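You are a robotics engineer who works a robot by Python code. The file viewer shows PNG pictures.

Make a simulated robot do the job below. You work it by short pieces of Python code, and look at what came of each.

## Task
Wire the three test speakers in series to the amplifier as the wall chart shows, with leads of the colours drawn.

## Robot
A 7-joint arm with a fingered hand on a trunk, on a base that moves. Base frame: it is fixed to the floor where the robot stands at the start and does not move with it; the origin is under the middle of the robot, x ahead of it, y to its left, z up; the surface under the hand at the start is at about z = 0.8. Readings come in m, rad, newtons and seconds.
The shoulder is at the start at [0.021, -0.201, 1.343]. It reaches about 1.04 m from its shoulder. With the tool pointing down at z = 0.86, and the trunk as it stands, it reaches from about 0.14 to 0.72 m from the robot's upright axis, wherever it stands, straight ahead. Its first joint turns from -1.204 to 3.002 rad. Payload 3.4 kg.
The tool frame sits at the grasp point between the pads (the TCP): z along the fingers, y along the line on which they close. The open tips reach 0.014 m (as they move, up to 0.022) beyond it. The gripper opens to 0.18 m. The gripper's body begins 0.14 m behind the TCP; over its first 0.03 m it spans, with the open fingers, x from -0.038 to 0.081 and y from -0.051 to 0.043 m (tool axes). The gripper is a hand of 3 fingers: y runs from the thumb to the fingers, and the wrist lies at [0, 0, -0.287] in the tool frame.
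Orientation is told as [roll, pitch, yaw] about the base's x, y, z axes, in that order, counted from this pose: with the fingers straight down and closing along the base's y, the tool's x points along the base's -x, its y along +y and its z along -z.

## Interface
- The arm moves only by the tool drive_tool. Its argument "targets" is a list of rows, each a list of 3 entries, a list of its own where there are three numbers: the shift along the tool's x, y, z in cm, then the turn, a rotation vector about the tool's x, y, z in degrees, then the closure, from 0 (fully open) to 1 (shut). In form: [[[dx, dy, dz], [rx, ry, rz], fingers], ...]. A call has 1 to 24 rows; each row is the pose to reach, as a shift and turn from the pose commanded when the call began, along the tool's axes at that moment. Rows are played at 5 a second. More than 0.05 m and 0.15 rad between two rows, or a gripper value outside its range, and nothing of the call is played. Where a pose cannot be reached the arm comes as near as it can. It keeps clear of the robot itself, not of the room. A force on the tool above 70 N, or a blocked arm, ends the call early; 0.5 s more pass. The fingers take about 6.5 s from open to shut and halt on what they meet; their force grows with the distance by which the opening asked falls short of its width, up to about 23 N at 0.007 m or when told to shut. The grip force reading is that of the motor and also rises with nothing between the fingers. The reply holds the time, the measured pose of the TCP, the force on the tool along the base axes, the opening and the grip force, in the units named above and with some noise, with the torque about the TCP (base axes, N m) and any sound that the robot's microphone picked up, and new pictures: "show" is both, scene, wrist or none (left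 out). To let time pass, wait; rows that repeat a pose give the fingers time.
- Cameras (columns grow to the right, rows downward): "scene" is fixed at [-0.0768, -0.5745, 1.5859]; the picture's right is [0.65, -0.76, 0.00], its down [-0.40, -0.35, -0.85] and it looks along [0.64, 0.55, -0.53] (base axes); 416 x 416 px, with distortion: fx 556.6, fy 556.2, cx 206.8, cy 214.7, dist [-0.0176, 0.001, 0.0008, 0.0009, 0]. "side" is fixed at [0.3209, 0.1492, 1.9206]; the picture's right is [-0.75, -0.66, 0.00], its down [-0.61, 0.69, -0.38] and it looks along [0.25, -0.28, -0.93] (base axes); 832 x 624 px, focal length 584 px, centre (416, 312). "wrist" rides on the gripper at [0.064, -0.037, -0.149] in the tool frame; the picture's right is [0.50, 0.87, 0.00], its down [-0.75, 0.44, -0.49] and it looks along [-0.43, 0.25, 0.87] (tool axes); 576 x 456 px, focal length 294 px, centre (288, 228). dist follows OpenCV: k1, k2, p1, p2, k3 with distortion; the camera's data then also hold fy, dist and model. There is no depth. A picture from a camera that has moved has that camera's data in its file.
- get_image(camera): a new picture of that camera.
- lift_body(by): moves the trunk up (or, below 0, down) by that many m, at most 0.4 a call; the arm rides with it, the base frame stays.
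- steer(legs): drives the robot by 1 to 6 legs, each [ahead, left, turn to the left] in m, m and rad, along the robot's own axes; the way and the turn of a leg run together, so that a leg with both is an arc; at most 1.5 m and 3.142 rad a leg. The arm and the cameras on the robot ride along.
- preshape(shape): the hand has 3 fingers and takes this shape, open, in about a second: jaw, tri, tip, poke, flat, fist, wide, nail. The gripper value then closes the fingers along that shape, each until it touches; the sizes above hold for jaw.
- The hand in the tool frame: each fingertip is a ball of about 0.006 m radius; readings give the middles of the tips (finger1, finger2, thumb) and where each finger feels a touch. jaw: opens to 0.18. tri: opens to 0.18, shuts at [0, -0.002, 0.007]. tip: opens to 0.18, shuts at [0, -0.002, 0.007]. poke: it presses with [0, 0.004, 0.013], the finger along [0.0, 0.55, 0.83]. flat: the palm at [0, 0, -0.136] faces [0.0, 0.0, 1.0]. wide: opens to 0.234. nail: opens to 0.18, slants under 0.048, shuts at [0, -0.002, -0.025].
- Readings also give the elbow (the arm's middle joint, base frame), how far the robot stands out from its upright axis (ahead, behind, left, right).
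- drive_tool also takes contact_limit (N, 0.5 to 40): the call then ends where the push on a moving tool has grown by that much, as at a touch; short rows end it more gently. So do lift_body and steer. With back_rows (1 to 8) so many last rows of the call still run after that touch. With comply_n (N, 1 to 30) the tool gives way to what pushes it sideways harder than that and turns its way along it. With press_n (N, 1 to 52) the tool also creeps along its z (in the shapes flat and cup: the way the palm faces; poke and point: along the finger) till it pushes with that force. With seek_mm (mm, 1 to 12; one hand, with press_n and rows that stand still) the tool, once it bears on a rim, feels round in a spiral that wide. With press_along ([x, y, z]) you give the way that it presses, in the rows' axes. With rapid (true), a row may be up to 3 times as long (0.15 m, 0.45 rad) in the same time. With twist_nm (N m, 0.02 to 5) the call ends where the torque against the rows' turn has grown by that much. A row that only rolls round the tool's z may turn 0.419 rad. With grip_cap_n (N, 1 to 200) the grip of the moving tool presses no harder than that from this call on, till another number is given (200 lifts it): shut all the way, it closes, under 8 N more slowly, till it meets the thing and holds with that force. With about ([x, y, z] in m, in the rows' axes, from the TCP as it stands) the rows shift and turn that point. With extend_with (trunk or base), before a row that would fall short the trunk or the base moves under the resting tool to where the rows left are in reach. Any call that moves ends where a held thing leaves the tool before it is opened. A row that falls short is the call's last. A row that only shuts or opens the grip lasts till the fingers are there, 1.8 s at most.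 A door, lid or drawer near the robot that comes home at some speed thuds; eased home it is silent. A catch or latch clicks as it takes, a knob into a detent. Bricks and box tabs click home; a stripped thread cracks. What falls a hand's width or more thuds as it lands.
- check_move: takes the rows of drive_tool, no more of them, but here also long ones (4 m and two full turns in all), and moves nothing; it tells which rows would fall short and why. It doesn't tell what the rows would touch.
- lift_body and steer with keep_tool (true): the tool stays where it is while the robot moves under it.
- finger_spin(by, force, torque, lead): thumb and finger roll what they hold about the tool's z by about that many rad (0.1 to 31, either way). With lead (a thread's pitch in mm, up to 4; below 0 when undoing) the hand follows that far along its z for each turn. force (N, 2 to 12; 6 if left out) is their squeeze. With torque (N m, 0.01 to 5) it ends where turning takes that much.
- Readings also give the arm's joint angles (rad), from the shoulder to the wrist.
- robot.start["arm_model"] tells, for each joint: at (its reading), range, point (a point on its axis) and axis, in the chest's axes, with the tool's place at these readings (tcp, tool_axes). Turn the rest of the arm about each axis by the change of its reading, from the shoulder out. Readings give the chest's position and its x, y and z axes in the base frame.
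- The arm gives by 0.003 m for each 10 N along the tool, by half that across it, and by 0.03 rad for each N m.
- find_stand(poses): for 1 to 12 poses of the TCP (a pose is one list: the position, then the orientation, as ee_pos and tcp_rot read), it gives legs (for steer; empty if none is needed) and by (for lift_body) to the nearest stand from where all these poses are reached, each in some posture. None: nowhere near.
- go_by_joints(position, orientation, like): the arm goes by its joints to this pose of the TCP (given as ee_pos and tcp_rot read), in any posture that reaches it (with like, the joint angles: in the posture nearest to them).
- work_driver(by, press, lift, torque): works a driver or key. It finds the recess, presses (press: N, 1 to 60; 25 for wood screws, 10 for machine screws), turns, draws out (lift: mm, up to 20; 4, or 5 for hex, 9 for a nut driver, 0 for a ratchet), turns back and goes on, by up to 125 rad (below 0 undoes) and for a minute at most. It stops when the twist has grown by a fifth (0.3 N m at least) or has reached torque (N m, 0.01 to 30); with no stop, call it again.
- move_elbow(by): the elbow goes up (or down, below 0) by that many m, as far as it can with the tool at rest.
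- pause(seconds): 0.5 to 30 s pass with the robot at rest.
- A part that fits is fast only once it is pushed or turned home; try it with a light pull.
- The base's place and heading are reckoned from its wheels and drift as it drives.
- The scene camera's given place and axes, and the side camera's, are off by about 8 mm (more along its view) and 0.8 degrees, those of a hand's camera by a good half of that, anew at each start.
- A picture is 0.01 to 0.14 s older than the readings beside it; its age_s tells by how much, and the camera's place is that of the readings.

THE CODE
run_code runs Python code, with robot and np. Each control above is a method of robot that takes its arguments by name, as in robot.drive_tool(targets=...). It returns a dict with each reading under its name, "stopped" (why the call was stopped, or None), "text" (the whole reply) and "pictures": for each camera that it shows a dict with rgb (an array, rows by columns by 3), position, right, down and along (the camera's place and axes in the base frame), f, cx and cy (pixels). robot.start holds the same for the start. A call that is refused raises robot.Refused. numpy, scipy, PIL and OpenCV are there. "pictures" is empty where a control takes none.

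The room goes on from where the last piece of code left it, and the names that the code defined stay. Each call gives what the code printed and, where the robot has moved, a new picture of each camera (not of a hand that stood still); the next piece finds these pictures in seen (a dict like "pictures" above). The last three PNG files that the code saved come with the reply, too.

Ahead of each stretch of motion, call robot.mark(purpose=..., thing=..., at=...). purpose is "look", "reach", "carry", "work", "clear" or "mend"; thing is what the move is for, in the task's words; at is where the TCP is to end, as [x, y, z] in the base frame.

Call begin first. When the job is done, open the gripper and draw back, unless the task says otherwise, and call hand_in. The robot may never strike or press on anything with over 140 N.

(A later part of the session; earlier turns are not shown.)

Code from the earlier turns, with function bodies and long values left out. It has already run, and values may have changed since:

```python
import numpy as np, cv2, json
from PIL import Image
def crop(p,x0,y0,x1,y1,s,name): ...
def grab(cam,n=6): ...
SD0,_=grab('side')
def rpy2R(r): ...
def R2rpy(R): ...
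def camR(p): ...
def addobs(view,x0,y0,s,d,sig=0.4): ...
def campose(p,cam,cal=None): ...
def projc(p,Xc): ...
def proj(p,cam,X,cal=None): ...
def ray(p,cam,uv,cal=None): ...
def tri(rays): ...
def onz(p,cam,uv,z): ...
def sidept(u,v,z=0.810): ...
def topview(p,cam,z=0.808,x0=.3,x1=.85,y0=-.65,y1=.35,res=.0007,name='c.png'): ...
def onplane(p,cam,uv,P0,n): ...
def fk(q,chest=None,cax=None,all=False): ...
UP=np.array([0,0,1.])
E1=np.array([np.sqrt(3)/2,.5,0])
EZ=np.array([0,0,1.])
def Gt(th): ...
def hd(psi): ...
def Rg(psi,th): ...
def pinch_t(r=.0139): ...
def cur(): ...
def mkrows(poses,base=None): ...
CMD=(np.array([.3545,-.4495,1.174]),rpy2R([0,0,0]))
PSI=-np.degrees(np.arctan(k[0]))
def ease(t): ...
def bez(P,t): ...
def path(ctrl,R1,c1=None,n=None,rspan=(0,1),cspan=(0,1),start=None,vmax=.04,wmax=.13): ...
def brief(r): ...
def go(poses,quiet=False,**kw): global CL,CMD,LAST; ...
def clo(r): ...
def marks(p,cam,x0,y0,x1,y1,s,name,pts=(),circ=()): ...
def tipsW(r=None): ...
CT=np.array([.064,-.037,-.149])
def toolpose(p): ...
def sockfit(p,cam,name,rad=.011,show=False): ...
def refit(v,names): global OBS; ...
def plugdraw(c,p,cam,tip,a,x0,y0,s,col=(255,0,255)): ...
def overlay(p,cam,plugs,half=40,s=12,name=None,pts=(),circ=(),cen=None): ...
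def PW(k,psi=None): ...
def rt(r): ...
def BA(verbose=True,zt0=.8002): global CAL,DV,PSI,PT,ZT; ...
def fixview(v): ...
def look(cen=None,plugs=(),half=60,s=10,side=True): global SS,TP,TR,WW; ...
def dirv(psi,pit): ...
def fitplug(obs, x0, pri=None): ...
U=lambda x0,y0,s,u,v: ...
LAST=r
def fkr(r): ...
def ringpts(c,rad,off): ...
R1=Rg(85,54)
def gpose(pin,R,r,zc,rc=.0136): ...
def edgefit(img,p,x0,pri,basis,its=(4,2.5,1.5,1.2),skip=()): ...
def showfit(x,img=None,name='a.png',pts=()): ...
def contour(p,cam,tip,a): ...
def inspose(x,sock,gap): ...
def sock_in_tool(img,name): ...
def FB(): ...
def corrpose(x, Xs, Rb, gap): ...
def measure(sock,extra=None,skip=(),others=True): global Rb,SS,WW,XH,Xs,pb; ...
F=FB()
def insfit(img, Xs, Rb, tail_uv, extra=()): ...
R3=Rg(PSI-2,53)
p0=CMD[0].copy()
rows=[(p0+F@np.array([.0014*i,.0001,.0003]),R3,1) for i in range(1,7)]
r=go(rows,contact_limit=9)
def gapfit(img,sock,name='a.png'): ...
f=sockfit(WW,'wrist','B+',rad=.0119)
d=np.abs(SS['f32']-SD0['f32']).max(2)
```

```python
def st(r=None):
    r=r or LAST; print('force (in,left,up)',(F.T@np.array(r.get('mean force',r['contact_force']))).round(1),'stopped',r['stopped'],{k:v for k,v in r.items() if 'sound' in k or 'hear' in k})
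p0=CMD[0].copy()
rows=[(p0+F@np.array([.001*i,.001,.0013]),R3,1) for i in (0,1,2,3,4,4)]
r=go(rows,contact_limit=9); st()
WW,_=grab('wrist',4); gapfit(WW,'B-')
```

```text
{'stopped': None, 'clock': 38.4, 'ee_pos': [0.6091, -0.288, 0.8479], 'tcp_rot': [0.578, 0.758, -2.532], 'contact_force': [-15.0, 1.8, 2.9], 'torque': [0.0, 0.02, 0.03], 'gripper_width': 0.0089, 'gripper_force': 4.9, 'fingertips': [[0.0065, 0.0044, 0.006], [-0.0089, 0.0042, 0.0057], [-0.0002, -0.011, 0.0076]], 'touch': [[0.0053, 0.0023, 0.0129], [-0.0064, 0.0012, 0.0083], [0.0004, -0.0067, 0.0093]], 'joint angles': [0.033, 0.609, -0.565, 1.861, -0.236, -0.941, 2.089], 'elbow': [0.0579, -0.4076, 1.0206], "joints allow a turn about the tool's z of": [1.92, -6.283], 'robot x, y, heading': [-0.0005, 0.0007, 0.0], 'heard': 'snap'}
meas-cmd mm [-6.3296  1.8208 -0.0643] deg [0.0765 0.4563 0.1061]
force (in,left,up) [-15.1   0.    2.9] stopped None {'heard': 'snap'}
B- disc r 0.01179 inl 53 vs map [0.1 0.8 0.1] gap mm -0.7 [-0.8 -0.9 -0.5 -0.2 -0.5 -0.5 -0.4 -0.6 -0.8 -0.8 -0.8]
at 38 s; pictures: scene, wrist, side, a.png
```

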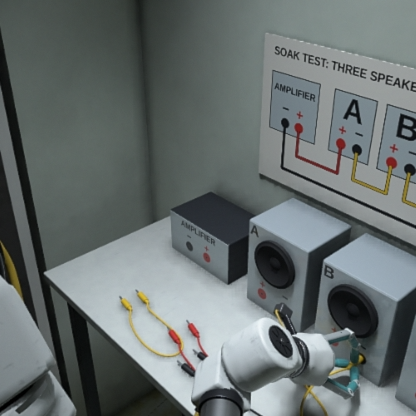

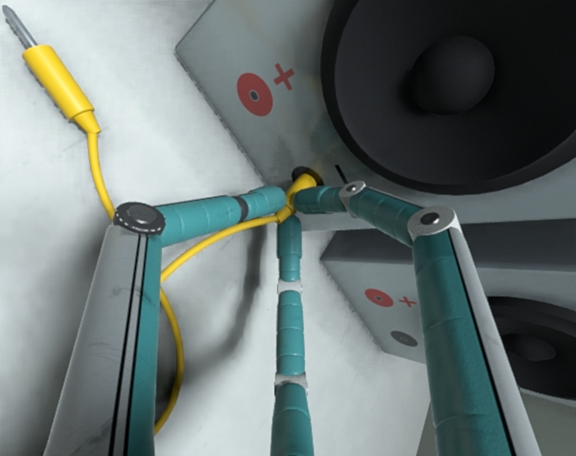

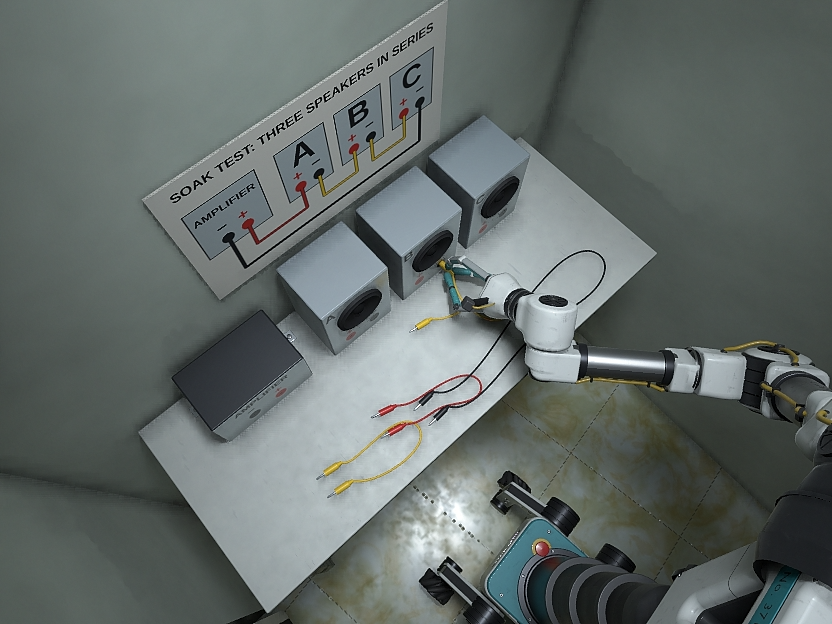

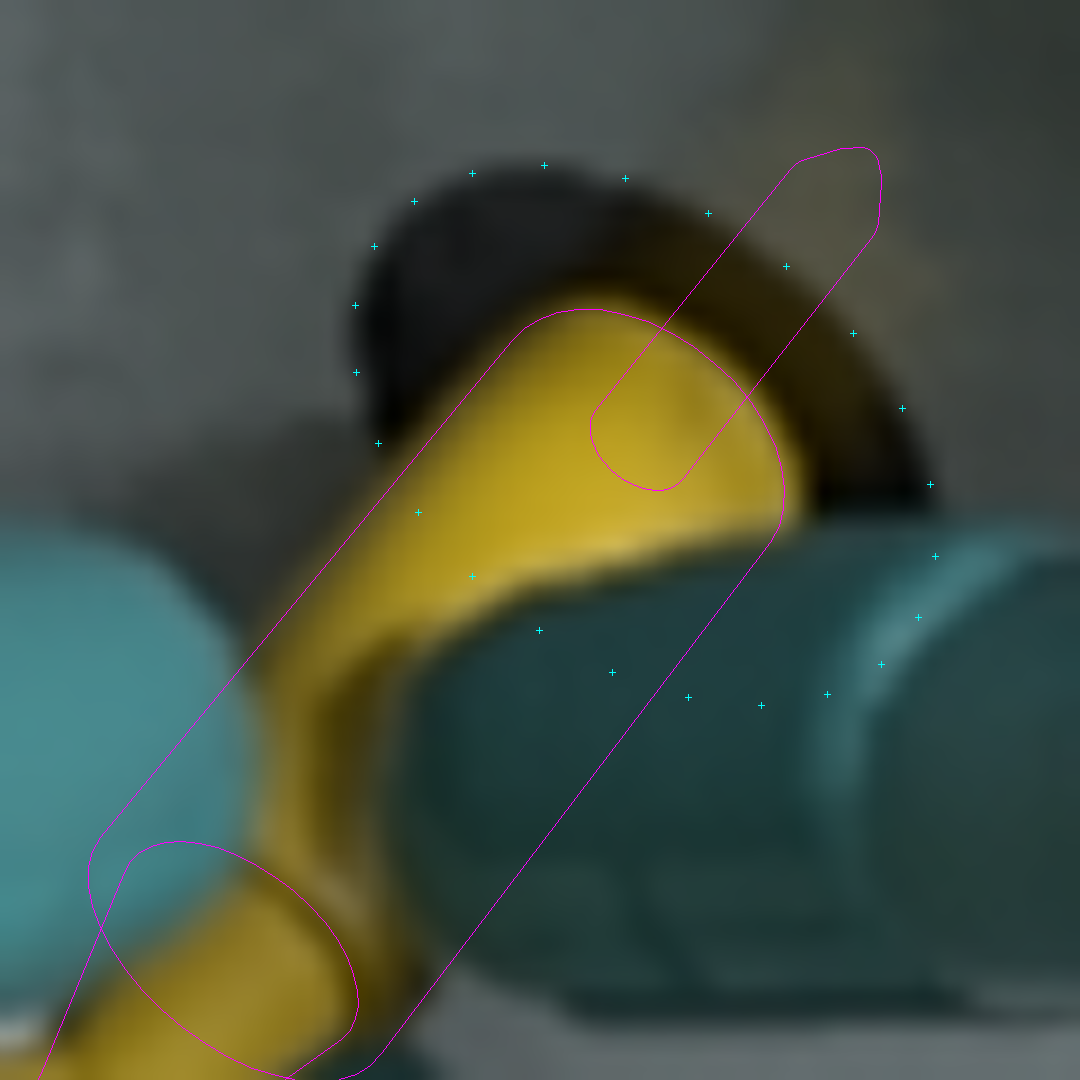

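```python
p0=CMD[0].copy(); HOME_B=(p0.copy(),R3)
robot.mark(purpose='work',thing='yellow plug in speaker B minus, light pull',at=(p0-F[:,0]*.008).tolist())
rows=[(p0+F@np.array([-d,0,-.0008]),R3,1) for d in (.003,.006,.0078,.0078)]
r=go(rows); st()
WW,_=grab('wrist',4); gapfit(WW,'B-'); SS,_=grab('side',4)
ZP=ZT+.0055
def tablefit(img,tip,psi,name='b.png',its=(5,3,2,1.5),skip=()):
    x=edgefit(img,img,np.r_[tip[:2],ZP,psi,0],lambda t,a:np.array([(t[2]-ZP)/.0001,a[2]/.002]),np.eye(3),its=its,skip=skip)
    overlay(img,'wrist',[(x[:3],dirv(*x[3:]))],half=75,s=7,name=name); print(x); return x
def two(img,cam,uvt,uvb):
    t=onz(img,cam,np.array(uvt,float),ZP); b=onz(img,cam,np.array(uvb,float),ZP); d=t-b; print('len',np.linalg.norm(d).round(4)); return t,np.degrees(np.arctan2(d[1],d[0]))
t,psi=two(SS,'side',(409,331),(433,320.5)); print(t,psi)
xa=tablefit(WW,t,psi)
_=overlay(SS,'side',[(xa[:3],hd(xa[3]))],half=30,s=14,name='c.png')
```

```text
{'stopped': None, 'clock': 39.4, 'ee_pos': [0.6074, -0.2883, 0.8481], 'tcp_rot': [0.581, 0.762, -2.528], 'contact_force': [-2.4, 1.3, 1.2], 'torque': [0.03, -0.03, 0.06], 'gripper_width': 0.0084, 'gripper_force': 5.1, 'fingertips': [[0.0084, 0.0041, 0.0066], [-0.0077, 0.0036, 0.0062], [-0.0009, -0.0102, 0.0073]], 'touch': [[0.0054, 0.0028, 0.0123], [-0.0062, 0.0011, 0.0071], [0.0001, -0.006, 0.0088]], 'joint angles': [0.021, 0.609, -0.559, 1.866, -0.248, -0.935, 2.094], 'elbow': [0.0535, -0.405, 1.0195], "joints allow a turn about the tool's z of": [1.92, -6.283], 'robot x, y, heading': [-0.0004, 0.0007, 0.0]}
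meas-cmd mm [-0.2826  0.6133  0.9357] deg [0.1054 0.1972 0.2172]
force (in,left,up) [-2.5  1.   1.2] stopped None {}
B- disc r 0.01186 inl 50 vs map [ 0.1  0.7 -0.1] gap mm -0.6 [-1.2 -0.6 -0.8 -0.6 -0.5 -0.8 -0.8 -0.7 -0.7 -1.  -1. ]
len 0.0538
[ 0.5996 -0.1471  0.8059] 66.55808795197484
edges [9, 20, 5, 9, 1] rms px 0.7 pri [0.1 0. ]
b.png origin 0 0 scale 7
[ 0.5989 -0.1454  0.8059 70.3908  0.0048]
c.png origin 389 296 scale 14
at 39 s; pictures: scene, wrist, side, a.png, b.png, c.png
```

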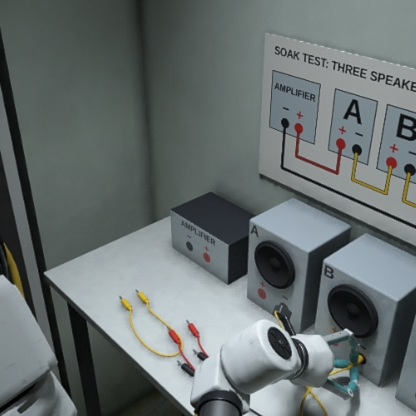

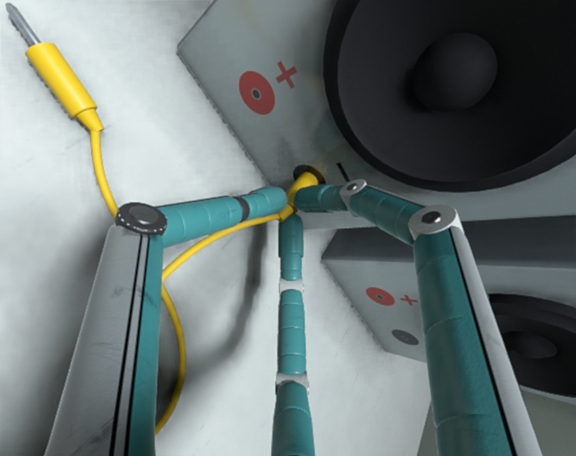

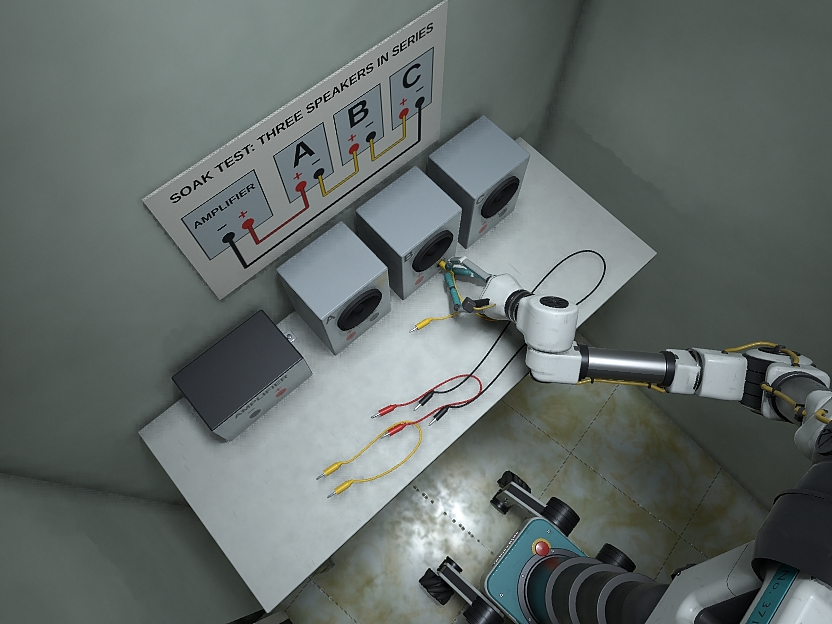

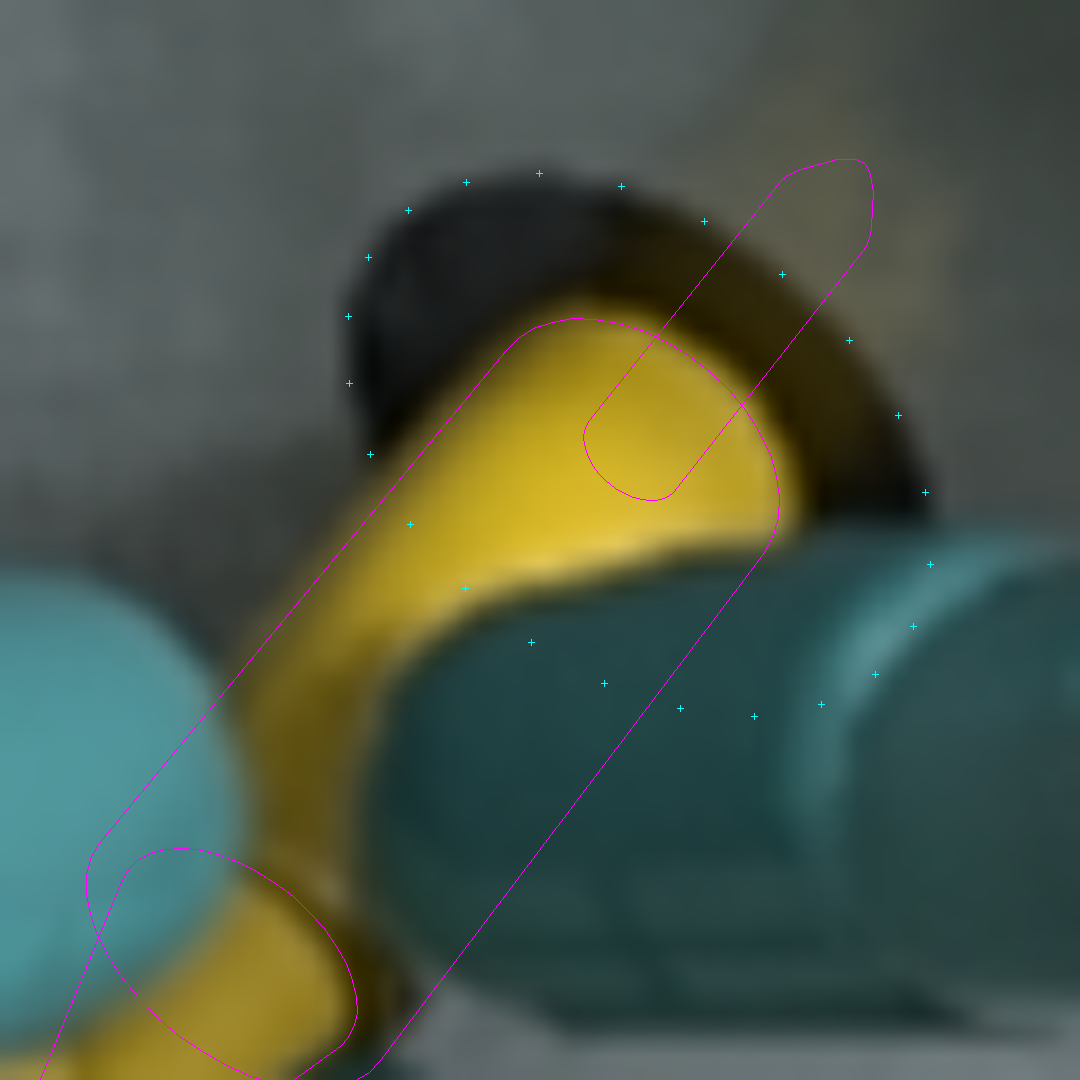

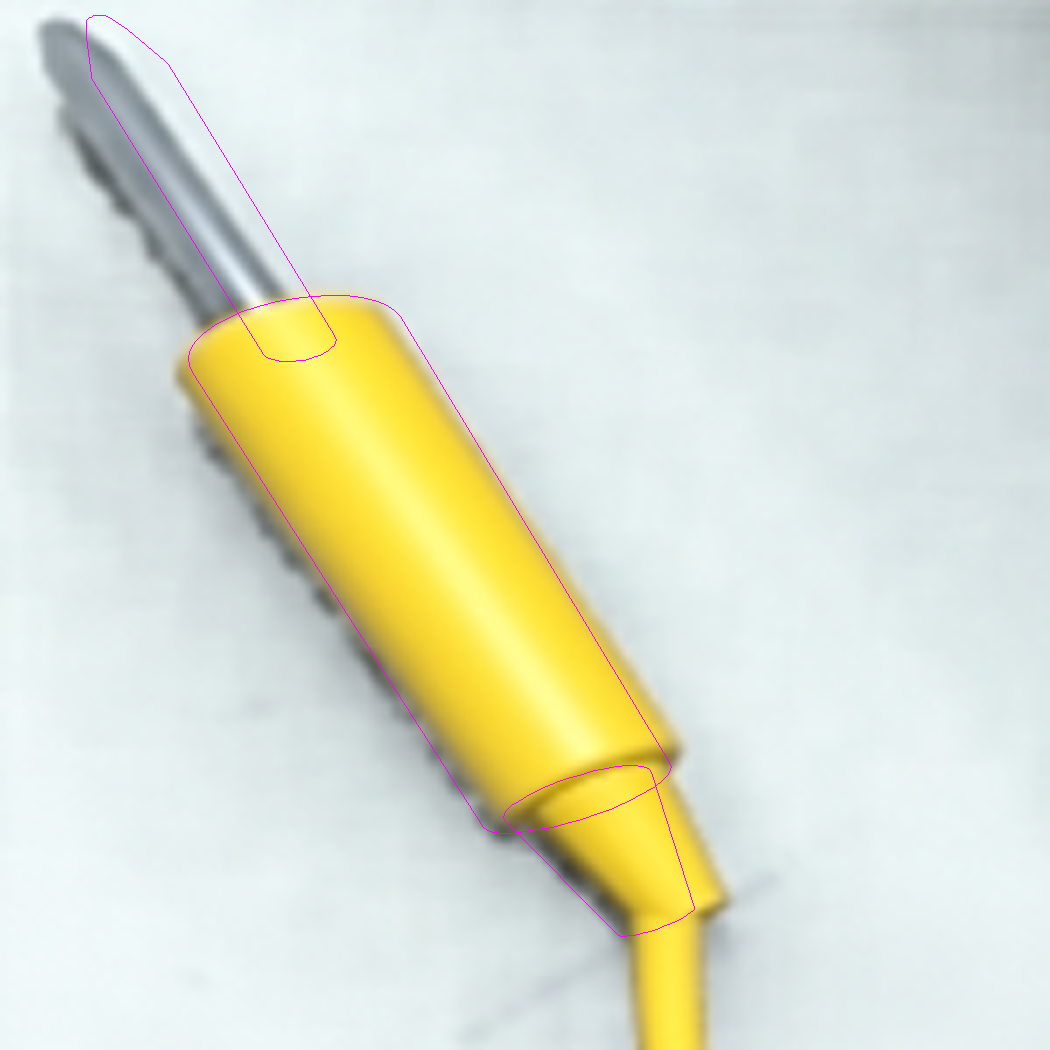

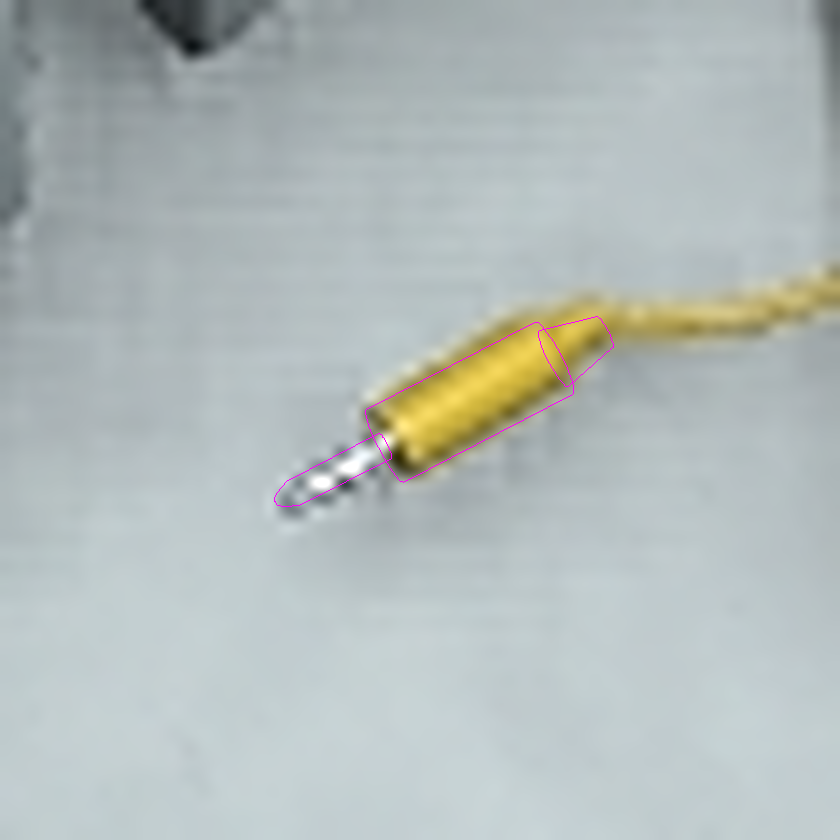

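```python
t,psi=two(WW,'wrist',(50/7,22/7),(678/7,915/7)); xa=np.r_[t,psi,0]; print(xa)
p0=CMD[0].copy()
r=go([(p0-F[:,0]*d,R3,1) for d in (.0018,.0033)]); st()
WW,_=grab('wrist',4); gapfit(WW,'B-')
def handpts(r):
    P=[];Rr=[]
    for k,e in enumerate((E1,np.array([-.866,.5,0]),np.array([0,-1.,0]))):
        ch=[(r,.007),(r+.0245,-.0135),(.0625+(r-.022)*.55,-.071),(.035,-.14)] if k<2 else [(r,.007),(r+.021,-.022),(.074+(r-.022)*.55,-.064),(.035,-.14)]
        for (a,b),rad in zip(zip(ch[:-1],ch[1:]),(.007,.008,.009)):
            for t in np.linspace(0,1,9):
                q=np.array(a)*(1-t)+np.array(b)*t; P.append(e*q[0]+EZ*q[1]); Rr.append(rad)
    for z,rad in((-.165,.045),(-.2,.04),(-.24,.042),(-.287,.06)): P.append(EZ*z); Rr.append(rad)
    P.append(CT+np.array([.005,-.003,-.01])); Rr.append(.022)
    return np.array(P),np.array(Rr)
DONE=['B-']
def clear(p,R,r):
    P,Rr=handpts(r); X=p+P@R.T; Q=(X-PT['B-'])@F; out={}
    best=9
    for nme in('A','B','C','amp'):
        c=((PT[nme+'+']+PT[nme+'-'])/2-PT['B-'])@F; hw,top=(.074,.158) if nme!='amp' else (.1,.07)
        d=np.stack([np.maximum(-Q[:,0],0),np.maximum(abs(Q[:,1]-c[1])-hw,0),np.maximum(Q[:,2]-top,0)],1); best=min(best,(np.linalg.norm(d,axis=1)-Rr).min())
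        if nme!='amp':
            d=np.stack([np.maximum(-Q[:,0]-.01,0),np.maximum(np.hypot(Q[:,1]-c[1],Q[:,2]-.09)-.051,0)],1); best=min(best,(np.linalg.norm(d,axis=1)-Rr).min())
    out['box']=round(best*1000)
    for sname in DONE:
        c=(PT[sname]-PT['B-'])@F; d=np.stack([np.maximum(-Q[:,0]-.031,0),Q[:,1]-c[1],Q[:,2]],1); out[sname]=round((np.linalg.norm(d,axis=1)-Rr-.006).min()*1000)
    return out
pin=xa[:3]-hd(xa[3])*.049
for th in(45,54,60):
    for h in(75,68,62,56,50):
        R=Rg(h,th); print(th,h,clear(gpose(pin,R,.016,.807,.01),R,.016))
```

```text
len 0.0547
[ 0.5967 -0.1446  0.8059 74.3723  0.    ]
{'stopped': None, 'clock': 40.4, 'ee_pos': [0.6052, -0.2876, 0.8485], 'tcp_rot': [0.583, 0.766, -2.528], 'contact_force': [0.8, 0.9, 2.3], 'torque': [-0.01, -0.01, 0.01], 'gripper_width': 0.0066, 'gripper_force': 6.5, 'fingertips': [[0.006, 0.0037, 0.0055], [-0.0058, 0.0049, 0.006], [-0.0004, -0.0073, 0.0074]], 'touch': [[0.004, 0.0033, 0.0107], [-0.0048, 0.0017, 0.008], [-0.0019, -0.005, 0.0078]], 'joint angles': [0.012, 0.607, -0.555, 1.873, -0.257, -0.935, 2.096], 'elbow': [0.0494, -0.4064, 1.0187], "joints allow a turn about the tool's z of": [1.92, -6.283], 'robot x, y, heading': [-0.0004, 0.0007, 0.0]}
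meas-cmd mm [0.795  0.9293 1.3357] deg [ 0.1694 -0.038   0.1382]
force (in,left,up) [0.7 1.  2.3] stopped None {}
B- disc r 0.01196 inl 57 vs map [0.1 0.6 1.1] gap mm -0.3 [-0.6 -0.6 -0.6 -0.3 -0.2 -0.1 -0.2 -0.4 -0.5 -0.4 -0.7]
45 75 {'box': 20, 'B-': 2}
45 68 {'box': 30, 'B-': 1}
45 62 {'box': 38, 'B-': 5}
45 56 {'box': 42, 'B-': 13}
45 50 {'box': 46, 'B-': 22}
54 75 {'box': 21, 'B-': -9}
54 68 {'box': 31, 'B-': -3}
54 62 {'box': 38, 'B-': 4}
54 56 {'box': 42, 'B-': 14}
54 50 {'box': 46, 'B-': 23}
60 75 {'box': 21, 'B-': -8}
60 68 {'box': 32, 'B-': 1}
60 62 {'box': 38, 'B-': 8}
60 56 {'box': 42, 'B-': 17}
60 50 {'box': 46, 'B-': 26}
at 41 s; pictures: scene, wrist, side, a.png
```

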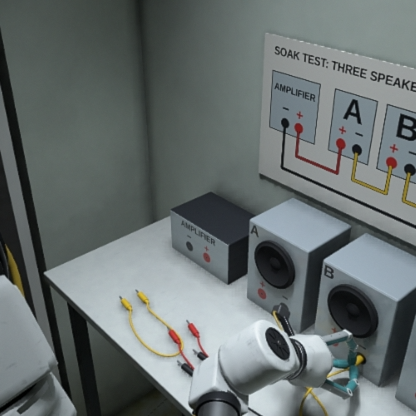

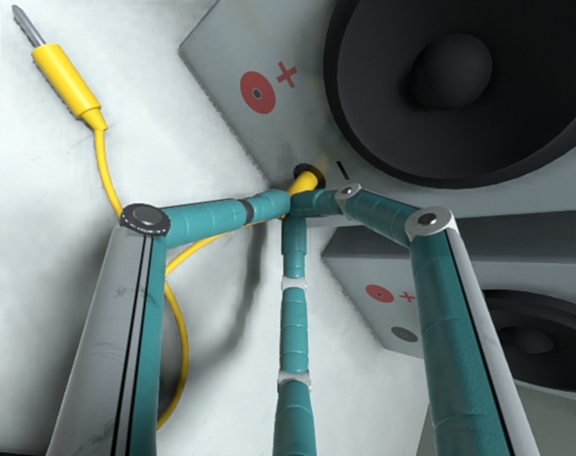

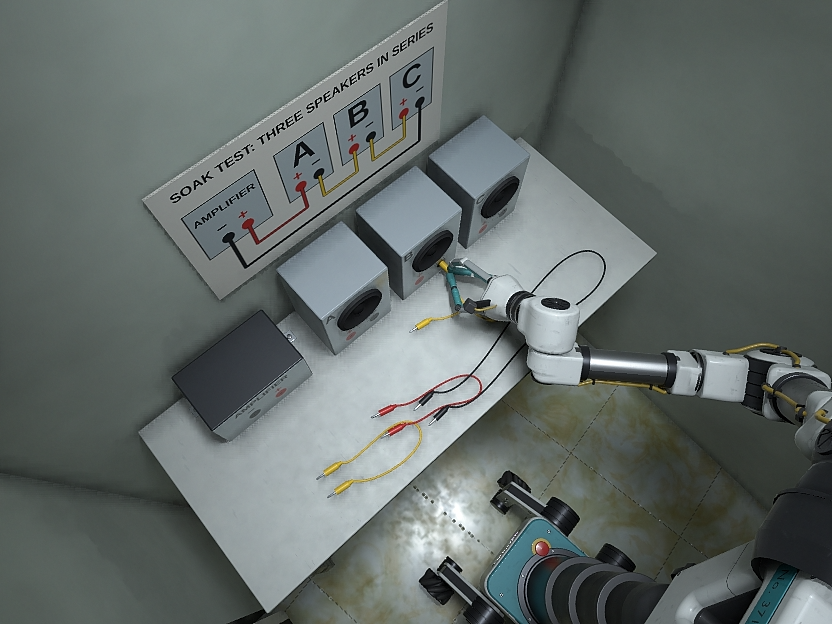

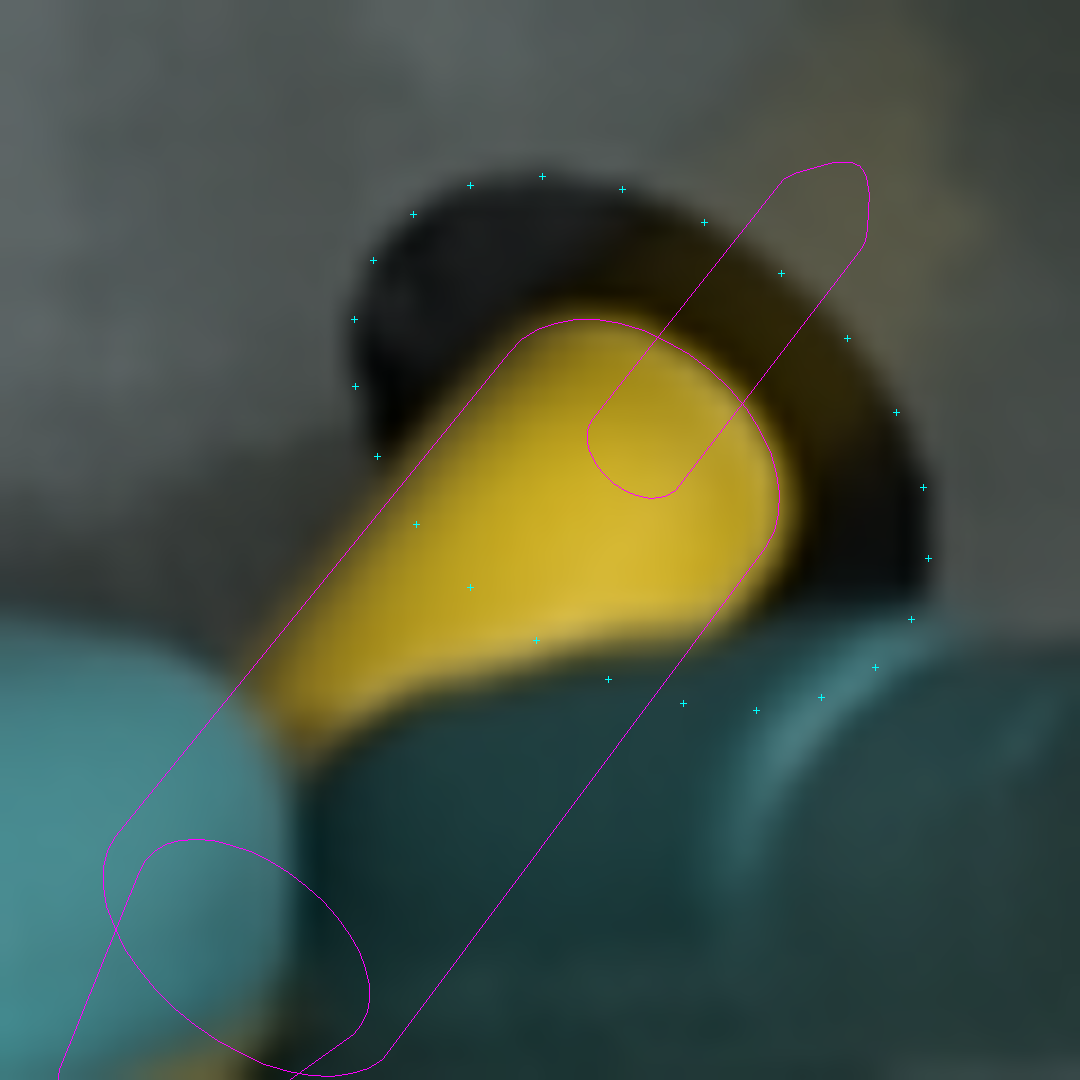

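```python
def release_and_hover(pin,h,thing,th=54,hov=.03,ro=.0185):
    global R1
    p0,Ra=CMD[0].copy(),CMD[1]; c=clo(ro); R1=Rg(h,th); pg=gpose(pin,R1,ro,.8072,.0133); ph=pg+UP*hov
    robot.mark(purpose='clear',thing='seated plug',at=(p0-F[:,0]*.008+UP*.004).tolist())
    go([(p0,Ra,clo(.014)),(p0-F[:,0]*.002+UP*.001,Ra,c),(p0-F[:,0]*.008+UP*.006,Ra,c)],quiet=True,show='none')
    robot.mark(purpose='reach',thing=thing,at=pg.tolist())
    p0=CMD[0].copy(); ps=path([p0-F[:,0]*.03+UP*.07,ph+UP*.06-hd(h)*.01,ph],R1,c,rspan=(.08,.95))
    cl=[clear(p,R,ro) for p,R,_ in ps[2:]]; print(len(ps),'rows; least room',{k:min(q[k] for q in cl) for k in cl[0]})
    return go(ps)
pin=xa[:3]-hd(xa[3])*.039
r=release_and_hover(pin+np.cross(UP,hd(56))*.002,56,'yellow lead, second plug',th=56,hov=.035)
look(); topview(SS,'side')
```

```text
15 rows; least room {'box': 20, 'B-': 21}
{'stopped': None, 'clock': 46.2, 'ee_pos': [0.5828, -0.1811, 0.8545], 'tcp_rot': [0.642, 0.802, -1.363], 'contact_force': [0.3, 0.3, 0.9], 'torque': [-0.02, 0.02, -0.02], 'gripper_width': 0.0242, 'gripper_force': 0.1, 'fingertips': [[0.0163, 0.0093, 0.0066], [-0.0167, 0.0089, 0.0062], [-0.0004, -0.0184, 0.0066]], 'joint angles': [0.864, 1.103, -1.45, 1.805, 1.829, -0.241, 0.234], 'elbow': [0.1752, -0.5289, 1.2129], "joints allow a turn about the tool's z of": [3.491, -3.316], 'robot x, y, heading': [-0.0005, 0.0007, 0.0]}
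meas-cmd mm [-0.5491  1.6277  0.7171] deg [ 0.0966 -0.1467 -0.1783]
tcp [ 0.5836 -0.1814  0.8533] radii [0.0188 0.0189 0.0184] tips z [0.8652 0.8416 0.8417]
a.png origin 232 144 scale 10
b.png origin 386 282 scale 12
at 46 s; pictures: scene, wrist, side, a.png, b.png, c.png
```

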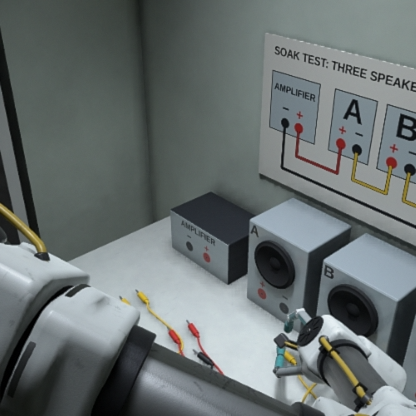

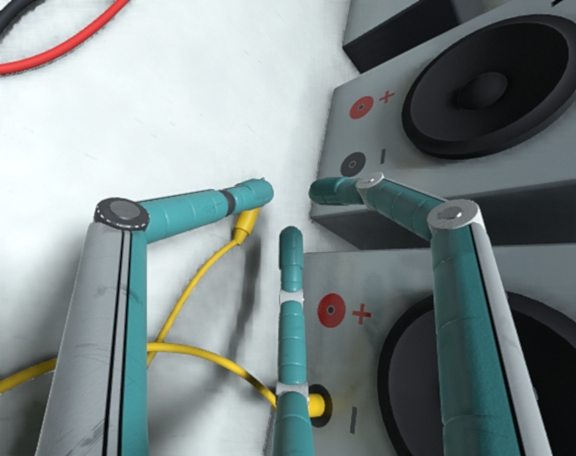

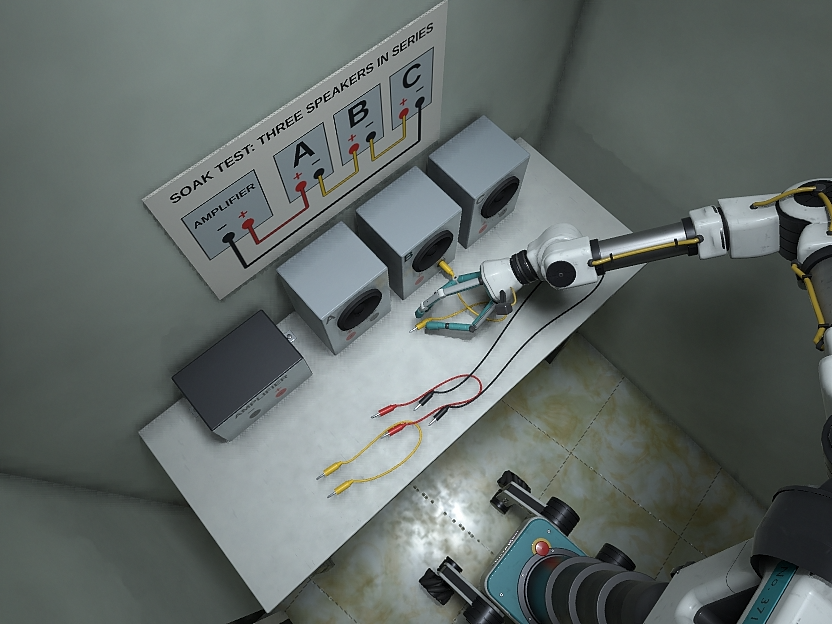

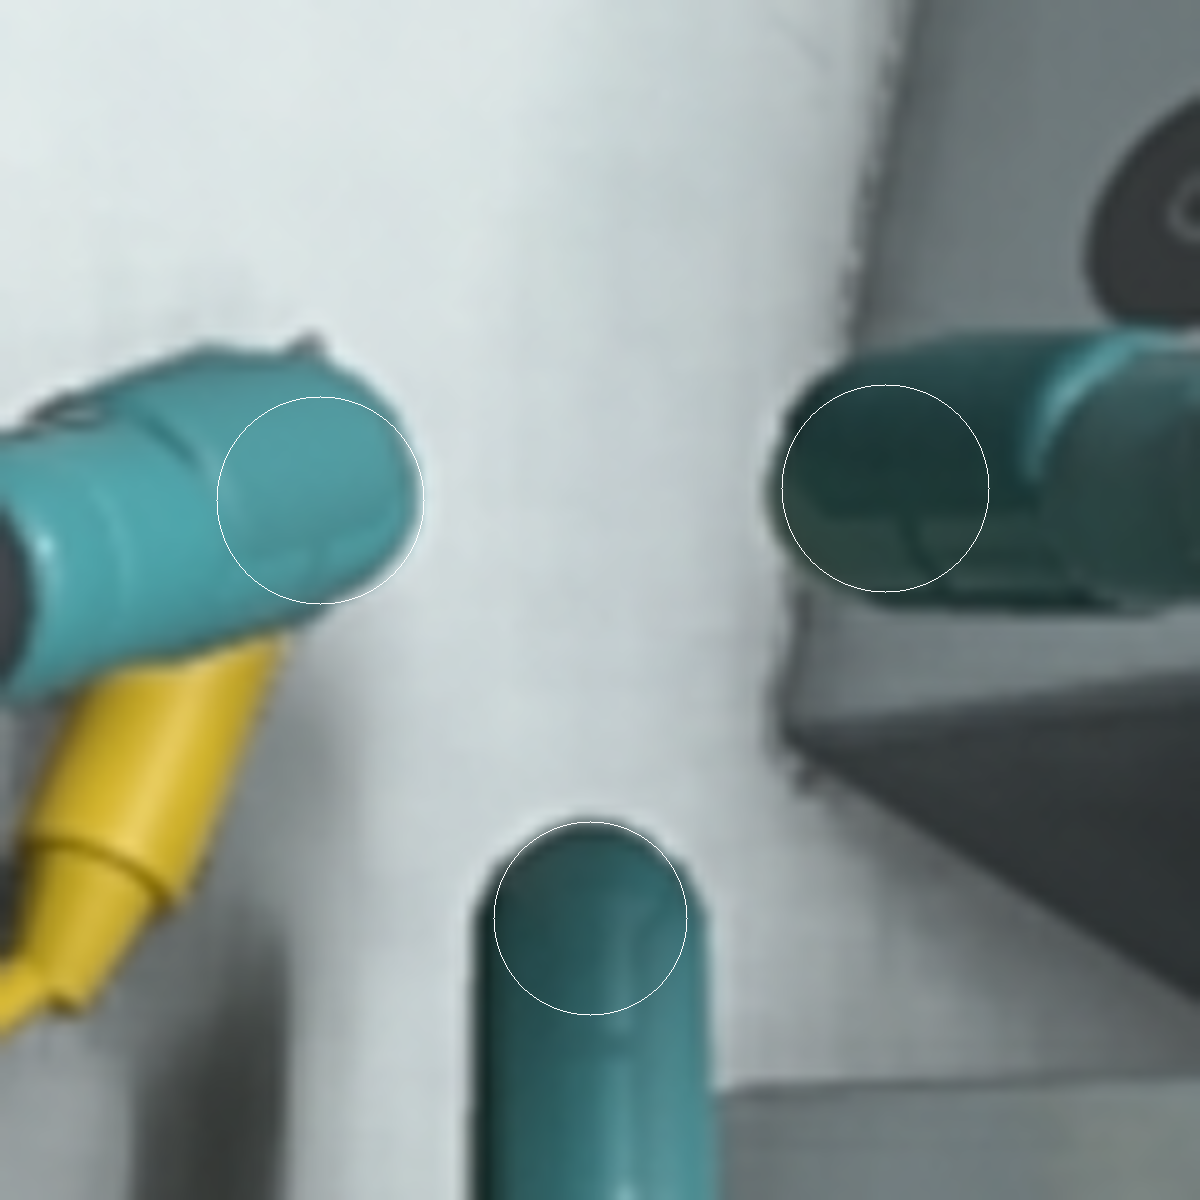

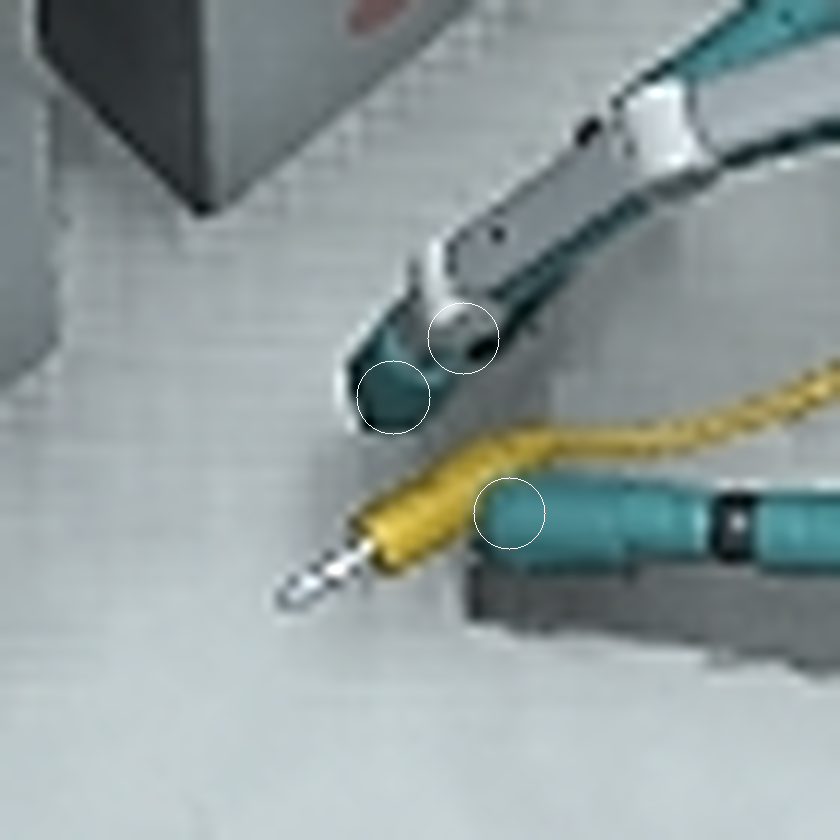

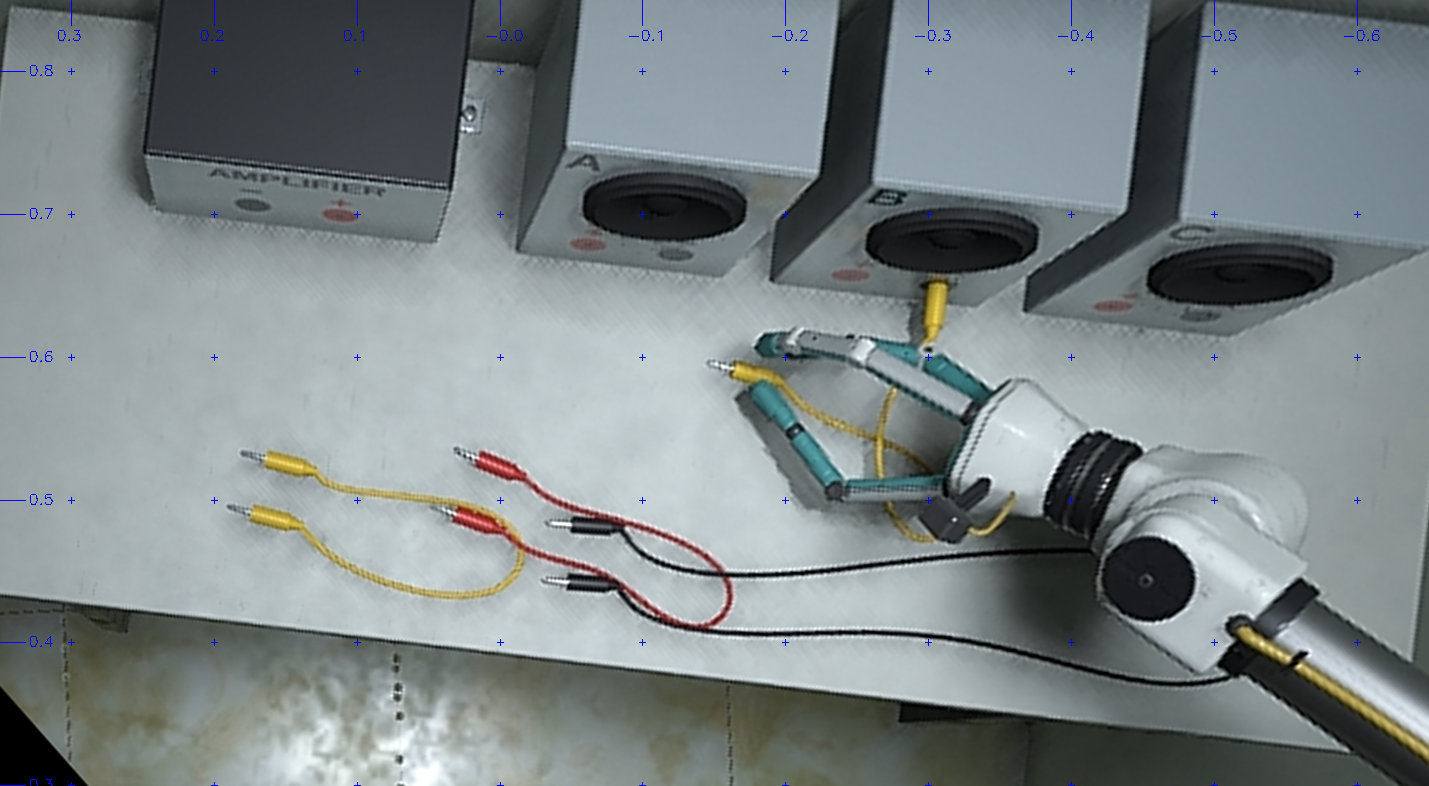

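```python
t,psi=two(WW,'wrist',U(232,144,10,312,342),U(232,144,10,52,983)); print(t,psi)
xa=np.r_[(t+xa[:3])/2,(psi+xa[3])/2,0]
def descend(x,h,th,d=.039,ro=.0185,side=0.,rc=.0133):
    global R1
    R1=Rg(h,th); pin=x[:3]-hd(x[3])*d+np.cross(UP,hd(h))*side; pg=gpose(pin,R1,ro,.8071,rc); print(clear(pg,R1,ro))
    p0=CMD[0]; r=go(path([np.r_[pg[:2],p0[2]*.6+pg[2]*.4],pg],R1,clo(ro),n=7,rspan=(0,.7)),contact_limit=8); st(); return r
r=descend(xa,55,52,d=.038,side=.001)
look()
```

```text
len 0.0535
[ 0.5964 -0.1444  0.8059] 75.32760097885081
{'box': 39, 'B-': 15}
{'stopped': None, 'clock': 48.3, 'ee_pos': [0.5841, -0.1818, 0.8204], 'tcp_rot': [0.566, 0.756, -1.426], 'contact_force': [0.1, 1.5, 1.8], 'torque': [-0.01, 0.02, 0.03], 'gripper_width': 0.0243, 'gripper_force': 0.2, 'fingertips': [[0.0163, 0.0093, 0.0066], [-0.0177, 0.0098, 0.0066], [-0.0004, -0.0184, 0.0066]], 'touch': [None, None, [-0.0037, -0.0203, 0.0156]], 'joint angles': [0.908, 1.052, -1.564, 1.759, 1.641, -0.215, 0.429], 'elbow': [0.192, -0.5227, 1.2068], "joints allow a turn about the tool's z of": [3.491, -3.491], 'robot x, y, heading': [-0.0005, 0.0007, 0.0]}
meas-cmd mm [-0.8951 -0.0382  1.7013] deg [0.2586 0.1764 0.2646]
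force (in,left,up) [-0.1  1.5  1.8] stopped None {}
tcp [ 0.5844 -0.1817  0.8187] radii [0.0188 0.0202 0.0184] tips z [0.8295 0.8063 0.8072]
a.png origin 232 144 scale 10
b.png origin 386 288 scale 12
at 48 s; pictures: scene, wrist, side, a.png, b.png
```

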